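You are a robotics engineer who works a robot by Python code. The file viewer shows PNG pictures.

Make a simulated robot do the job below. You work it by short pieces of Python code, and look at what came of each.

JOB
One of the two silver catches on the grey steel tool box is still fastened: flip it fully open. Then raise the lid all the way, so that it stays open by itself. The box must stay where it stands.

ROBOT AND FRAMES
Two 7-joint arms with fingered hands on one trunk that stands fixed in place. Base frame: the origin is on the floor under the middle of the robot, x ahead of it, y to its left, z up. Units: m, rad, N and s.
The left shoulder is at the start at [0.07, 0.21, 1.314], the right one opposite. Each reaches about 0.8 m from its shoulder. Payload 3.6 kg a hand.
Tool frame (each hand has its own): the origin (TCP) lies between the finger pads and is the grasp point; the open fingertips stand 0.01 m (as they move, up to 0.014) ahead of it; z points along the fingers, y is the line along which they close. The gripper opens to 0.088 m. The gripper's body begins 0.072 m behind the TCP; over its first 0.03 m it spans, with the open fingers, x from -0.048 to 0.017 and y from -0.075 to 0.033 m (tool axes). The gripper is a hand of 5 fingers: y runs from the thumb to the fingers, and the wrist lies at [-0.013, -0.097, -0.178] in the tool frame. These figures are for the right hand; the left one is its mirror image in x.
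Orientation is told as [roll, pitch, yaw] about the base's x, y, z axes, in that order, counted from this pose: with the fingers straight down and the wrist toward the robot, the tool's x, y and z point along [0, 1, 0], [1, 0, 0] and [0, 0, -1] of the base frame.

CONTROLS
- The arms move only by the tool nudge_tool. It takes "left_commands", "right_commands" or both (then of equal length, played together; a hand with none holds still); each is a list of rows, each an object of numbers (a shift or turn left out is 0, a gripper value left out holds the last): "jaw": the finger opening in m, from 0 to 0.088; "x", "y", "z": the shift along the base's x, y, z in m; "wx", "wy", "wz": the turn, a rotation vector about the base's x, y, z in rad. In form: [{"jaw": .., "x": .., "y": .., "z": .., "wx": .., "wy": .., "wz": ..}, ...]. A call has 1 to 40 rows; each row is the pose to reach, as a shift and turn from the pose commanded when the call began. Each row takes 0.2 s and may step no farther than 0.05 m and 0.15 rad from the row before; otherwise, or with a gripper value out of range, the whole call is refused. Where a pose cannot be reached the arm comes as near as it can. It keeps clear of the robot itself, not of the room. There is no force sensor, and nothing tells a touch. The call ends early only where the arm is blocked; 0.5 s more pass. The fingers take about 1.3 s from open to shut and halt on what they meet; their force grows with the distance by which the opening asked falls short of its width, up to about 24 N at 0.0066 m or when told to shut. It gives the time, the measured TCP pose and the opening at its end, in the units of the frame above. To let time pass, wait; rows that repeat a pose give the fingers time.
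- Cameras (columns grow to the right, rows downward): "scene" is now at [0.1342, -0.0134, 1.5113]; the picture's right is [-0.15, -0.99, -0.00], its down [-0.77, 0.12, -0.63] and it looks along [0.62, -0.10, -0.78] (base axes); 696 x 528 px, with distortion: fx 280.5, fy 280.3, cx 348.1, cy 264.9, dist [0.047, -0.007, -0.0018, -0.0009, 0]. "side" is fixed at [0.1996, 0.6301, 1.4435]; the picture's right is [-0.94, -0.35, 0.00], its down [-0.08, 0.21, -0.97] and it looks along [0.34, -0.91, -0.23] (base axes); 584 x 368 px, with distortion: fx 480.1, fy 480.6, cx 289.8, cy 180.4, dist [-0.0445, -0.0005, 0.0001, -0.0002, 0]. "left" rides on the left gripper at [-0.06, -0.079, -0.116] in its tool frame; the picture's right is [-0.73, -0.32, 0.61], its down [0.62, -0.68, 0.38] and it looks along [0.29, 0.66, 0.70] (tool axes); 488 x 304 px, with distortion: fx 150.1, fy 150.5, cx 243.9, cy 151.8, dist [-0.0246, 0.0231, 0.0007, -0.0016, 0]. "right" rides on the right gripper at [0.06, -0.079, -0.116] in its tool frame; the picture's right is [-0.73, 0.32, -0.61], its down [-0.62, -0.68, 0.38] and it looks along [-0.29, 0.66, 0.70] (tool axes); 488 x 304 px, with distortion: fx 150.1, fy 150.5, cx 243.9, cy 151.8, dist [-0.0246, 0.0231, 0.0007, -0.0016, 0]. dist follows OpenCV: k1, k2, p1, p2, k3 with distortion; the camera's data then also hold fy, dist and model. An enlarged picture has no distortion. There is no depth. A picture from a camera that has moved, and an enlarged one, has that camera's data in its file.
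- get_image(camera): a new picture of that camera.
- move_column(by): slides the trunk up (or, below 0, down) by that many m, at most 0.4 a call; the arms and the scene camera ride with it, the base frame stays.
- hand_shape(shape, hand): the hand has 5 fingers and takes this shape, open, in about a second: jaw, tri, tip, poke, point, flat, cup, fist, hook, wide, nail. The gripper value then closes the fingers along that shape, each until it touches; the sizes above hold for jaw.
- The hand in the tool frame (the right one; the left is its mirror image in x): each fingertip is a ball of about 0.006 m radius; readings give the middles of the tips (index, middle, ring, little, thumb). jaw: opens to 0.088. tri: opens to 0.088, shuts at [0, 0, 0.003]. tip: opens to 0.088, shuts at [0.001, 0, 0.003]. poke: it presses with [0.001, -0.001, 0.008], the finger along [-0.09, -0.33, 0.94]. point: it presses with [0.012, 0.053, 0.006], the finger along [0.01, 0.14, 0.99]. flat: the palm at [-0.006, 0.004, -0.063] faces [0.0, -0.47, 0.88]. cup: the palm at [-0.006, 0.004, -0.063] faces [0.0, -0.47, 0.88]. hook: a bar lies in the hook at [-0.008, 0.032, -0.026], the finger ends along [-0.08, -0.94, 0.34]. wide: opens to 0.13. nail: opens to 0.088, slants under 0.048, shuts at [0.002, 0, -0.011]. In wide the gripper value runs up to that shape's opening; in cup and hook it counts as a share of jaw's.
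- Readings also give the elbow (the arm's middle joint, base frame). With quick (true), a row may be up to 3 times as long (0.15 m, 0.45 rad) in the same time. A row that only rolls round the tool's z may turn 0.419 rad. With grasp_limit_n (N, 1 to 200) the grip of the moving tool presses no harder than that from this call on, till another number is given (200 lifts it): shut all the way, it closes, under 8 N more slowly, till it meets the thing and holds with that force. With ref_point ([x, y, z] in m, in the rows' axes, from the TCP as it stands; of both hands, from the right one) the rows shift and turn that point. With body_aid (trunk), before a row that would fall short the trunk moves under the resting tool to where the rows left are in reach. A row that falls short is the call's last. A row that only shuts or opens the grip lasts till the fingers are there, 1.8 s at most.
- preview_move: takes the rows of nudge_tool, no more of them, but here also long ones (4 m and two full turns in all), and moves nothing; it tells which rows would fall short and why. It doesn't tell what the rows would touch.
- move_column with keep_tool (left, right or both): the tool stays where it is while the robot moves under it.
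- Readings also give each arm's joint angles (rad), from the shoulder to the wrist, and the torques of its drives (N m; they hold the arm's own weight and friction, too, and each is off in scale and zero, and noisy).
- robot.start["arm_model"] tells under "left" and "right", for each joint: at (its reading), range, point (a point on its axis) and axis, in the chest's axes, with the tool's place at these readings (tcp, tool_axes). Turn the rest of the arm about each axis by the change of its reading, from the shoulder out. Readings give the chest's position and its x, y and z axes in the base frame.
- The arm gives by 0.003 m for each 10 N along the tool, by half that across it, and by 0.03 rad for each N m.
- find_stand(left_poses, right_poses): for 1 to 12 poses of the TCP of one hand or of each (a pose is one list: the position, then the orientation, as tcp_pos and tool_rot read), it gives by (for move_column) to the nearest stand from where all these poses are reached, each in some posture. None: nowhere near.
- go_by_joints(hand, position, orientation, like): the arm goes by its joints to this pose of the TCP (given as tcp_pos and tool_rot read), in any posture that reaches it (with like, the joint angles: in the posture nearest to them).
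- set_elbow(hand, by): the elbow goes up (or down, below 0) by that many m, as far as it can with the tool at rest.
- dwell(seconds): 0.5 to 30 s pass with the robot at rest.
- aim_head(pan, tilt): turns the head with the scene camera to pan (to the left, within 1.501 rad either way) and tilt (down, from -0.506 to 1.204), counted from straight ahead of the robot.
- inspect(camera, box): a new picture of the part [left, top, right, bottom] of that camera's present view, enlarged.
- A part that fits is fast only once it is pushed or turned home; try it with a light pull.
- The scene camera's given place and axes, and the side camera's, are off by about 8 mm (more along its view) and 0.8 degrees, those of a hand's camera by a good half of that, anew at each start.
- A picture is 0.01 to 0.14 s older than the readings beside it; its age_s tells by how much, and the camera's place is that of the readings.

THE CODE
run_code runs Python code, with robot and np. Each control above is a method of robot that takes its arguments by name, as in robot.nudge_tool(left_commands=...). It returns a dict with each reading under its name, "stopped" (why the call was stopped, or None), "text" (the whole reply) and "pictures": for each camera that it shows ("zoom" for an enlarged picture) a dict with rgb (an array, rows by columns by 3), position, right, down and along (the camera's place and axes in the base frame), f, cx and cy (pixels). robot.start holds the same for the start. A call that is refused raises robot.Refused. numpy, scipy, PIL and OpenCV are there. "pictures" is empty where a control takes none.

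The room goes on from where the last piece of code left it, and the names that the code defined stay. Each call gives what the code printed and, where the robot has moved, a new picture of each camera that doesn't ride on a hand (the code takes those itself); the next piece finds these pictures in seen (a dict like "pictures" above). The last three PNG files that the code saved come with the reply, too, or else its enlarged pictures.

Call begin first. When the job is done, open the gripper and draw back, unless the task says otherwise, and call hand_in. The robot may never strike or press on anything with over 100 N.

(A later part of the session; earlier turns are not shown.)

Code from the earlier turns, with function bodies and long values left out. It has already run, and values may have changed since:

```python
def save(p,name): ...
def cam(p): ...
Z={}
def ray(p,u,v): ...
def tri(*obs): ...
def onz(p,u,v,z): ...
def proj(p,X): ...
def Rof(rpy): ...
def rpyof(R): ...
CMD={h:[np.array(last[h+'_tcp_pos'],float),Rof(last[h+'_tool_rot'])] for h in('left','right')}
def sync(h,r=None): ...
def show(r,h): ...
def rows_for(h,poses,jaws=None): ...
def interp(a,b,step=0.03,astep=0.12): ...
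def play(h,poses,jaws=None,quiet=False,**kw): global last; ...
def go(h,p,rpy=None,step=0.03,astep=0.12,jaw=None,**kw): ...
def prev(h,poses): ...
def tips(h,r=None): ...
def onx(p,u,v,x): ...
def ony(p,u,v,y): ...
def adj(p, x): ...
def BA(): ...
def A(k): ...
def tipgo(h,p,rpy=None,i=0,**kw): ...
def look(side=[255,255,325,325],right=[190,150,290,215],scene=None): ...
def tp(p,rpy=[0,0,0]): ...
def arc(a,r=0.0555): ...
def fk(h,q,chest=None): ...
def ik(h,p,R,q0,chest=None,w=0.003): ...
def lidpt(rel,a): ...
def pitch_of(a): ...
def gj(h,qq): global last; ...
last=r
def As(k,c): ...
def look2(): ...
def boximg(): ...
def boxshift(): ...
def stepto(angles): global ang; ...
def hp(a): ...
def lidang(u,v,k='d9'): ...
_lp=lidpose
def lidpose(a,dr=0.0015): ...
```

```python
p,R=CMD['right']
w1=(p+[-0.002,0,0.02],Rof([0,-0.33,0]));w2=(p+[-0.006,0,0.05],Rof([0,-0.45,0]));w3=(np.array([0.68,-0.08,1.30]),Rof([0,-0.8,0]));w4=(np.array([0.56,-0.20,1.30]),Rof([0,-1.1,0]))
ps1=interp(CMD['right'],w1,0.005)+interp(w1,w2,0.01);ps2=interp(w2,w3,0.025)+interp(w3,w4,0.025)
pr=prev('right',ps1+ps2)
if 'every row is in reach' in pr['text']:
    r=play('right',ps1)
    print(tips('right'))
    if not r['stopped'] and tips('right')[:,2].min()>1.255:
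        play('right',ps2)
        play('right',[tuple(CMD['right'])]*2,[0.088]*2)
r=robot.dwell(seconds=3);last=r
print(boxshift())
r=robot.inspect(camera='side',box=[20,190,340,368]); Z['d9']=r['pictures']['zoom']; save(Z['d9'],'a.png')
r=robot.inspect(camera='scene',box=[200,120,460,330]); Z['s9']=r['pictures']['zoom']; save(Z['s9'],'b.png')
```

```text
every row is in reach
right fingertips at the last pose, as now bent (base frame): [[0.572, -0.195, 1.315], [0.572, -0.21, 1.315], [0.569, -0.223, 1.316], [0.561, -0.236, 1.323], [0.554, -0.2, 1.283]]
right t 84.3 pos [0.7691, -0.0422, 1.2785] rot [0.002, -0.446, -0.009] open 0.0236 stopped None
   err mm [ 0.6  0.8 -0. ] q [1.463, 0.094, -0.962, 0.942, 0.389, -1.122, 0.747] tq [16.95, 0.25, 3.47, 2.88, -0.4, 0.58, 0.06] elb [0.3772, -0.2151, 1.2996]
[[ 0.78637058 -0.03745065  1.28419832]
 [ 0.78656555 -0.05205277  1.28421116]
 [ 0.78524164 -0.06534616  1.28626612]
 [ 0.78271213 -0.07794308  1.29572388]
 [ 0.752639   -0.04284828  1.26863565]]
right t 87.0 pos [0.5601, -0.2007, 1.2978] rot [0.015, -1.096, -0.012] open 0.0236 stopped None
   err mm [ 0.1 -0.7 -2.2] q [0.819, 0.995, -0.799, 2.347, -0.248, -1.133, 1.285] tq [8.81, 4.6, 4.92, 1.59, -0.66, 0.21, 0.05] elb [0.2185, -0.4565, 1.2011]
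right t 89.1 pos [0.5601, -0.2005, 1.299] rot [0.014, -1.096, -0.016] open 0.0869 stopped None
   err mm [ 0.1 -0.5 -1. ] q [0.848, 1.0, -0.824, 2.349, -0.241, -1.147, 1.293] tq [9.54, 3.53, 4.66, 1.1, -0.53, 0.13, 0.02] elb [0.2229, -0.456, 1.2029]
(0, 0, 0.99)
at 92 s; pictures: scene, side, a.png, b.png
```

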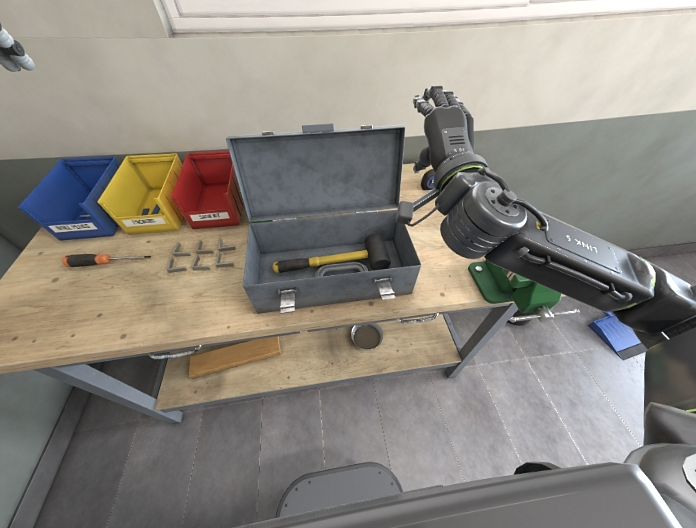

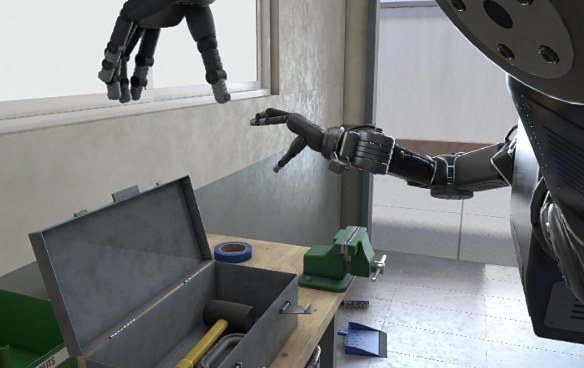

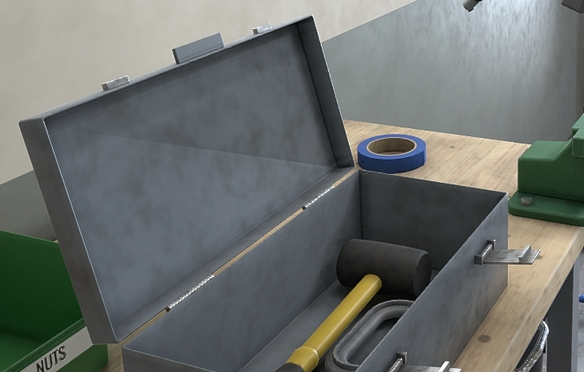

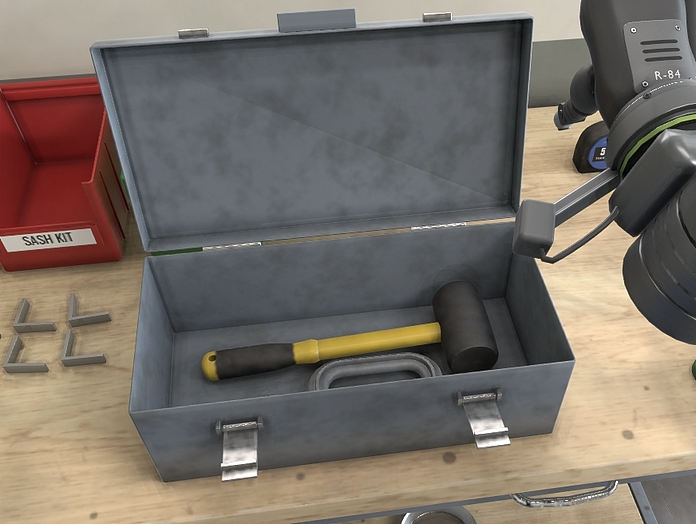

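Request:
hand_in()

```text
Handed in.
```

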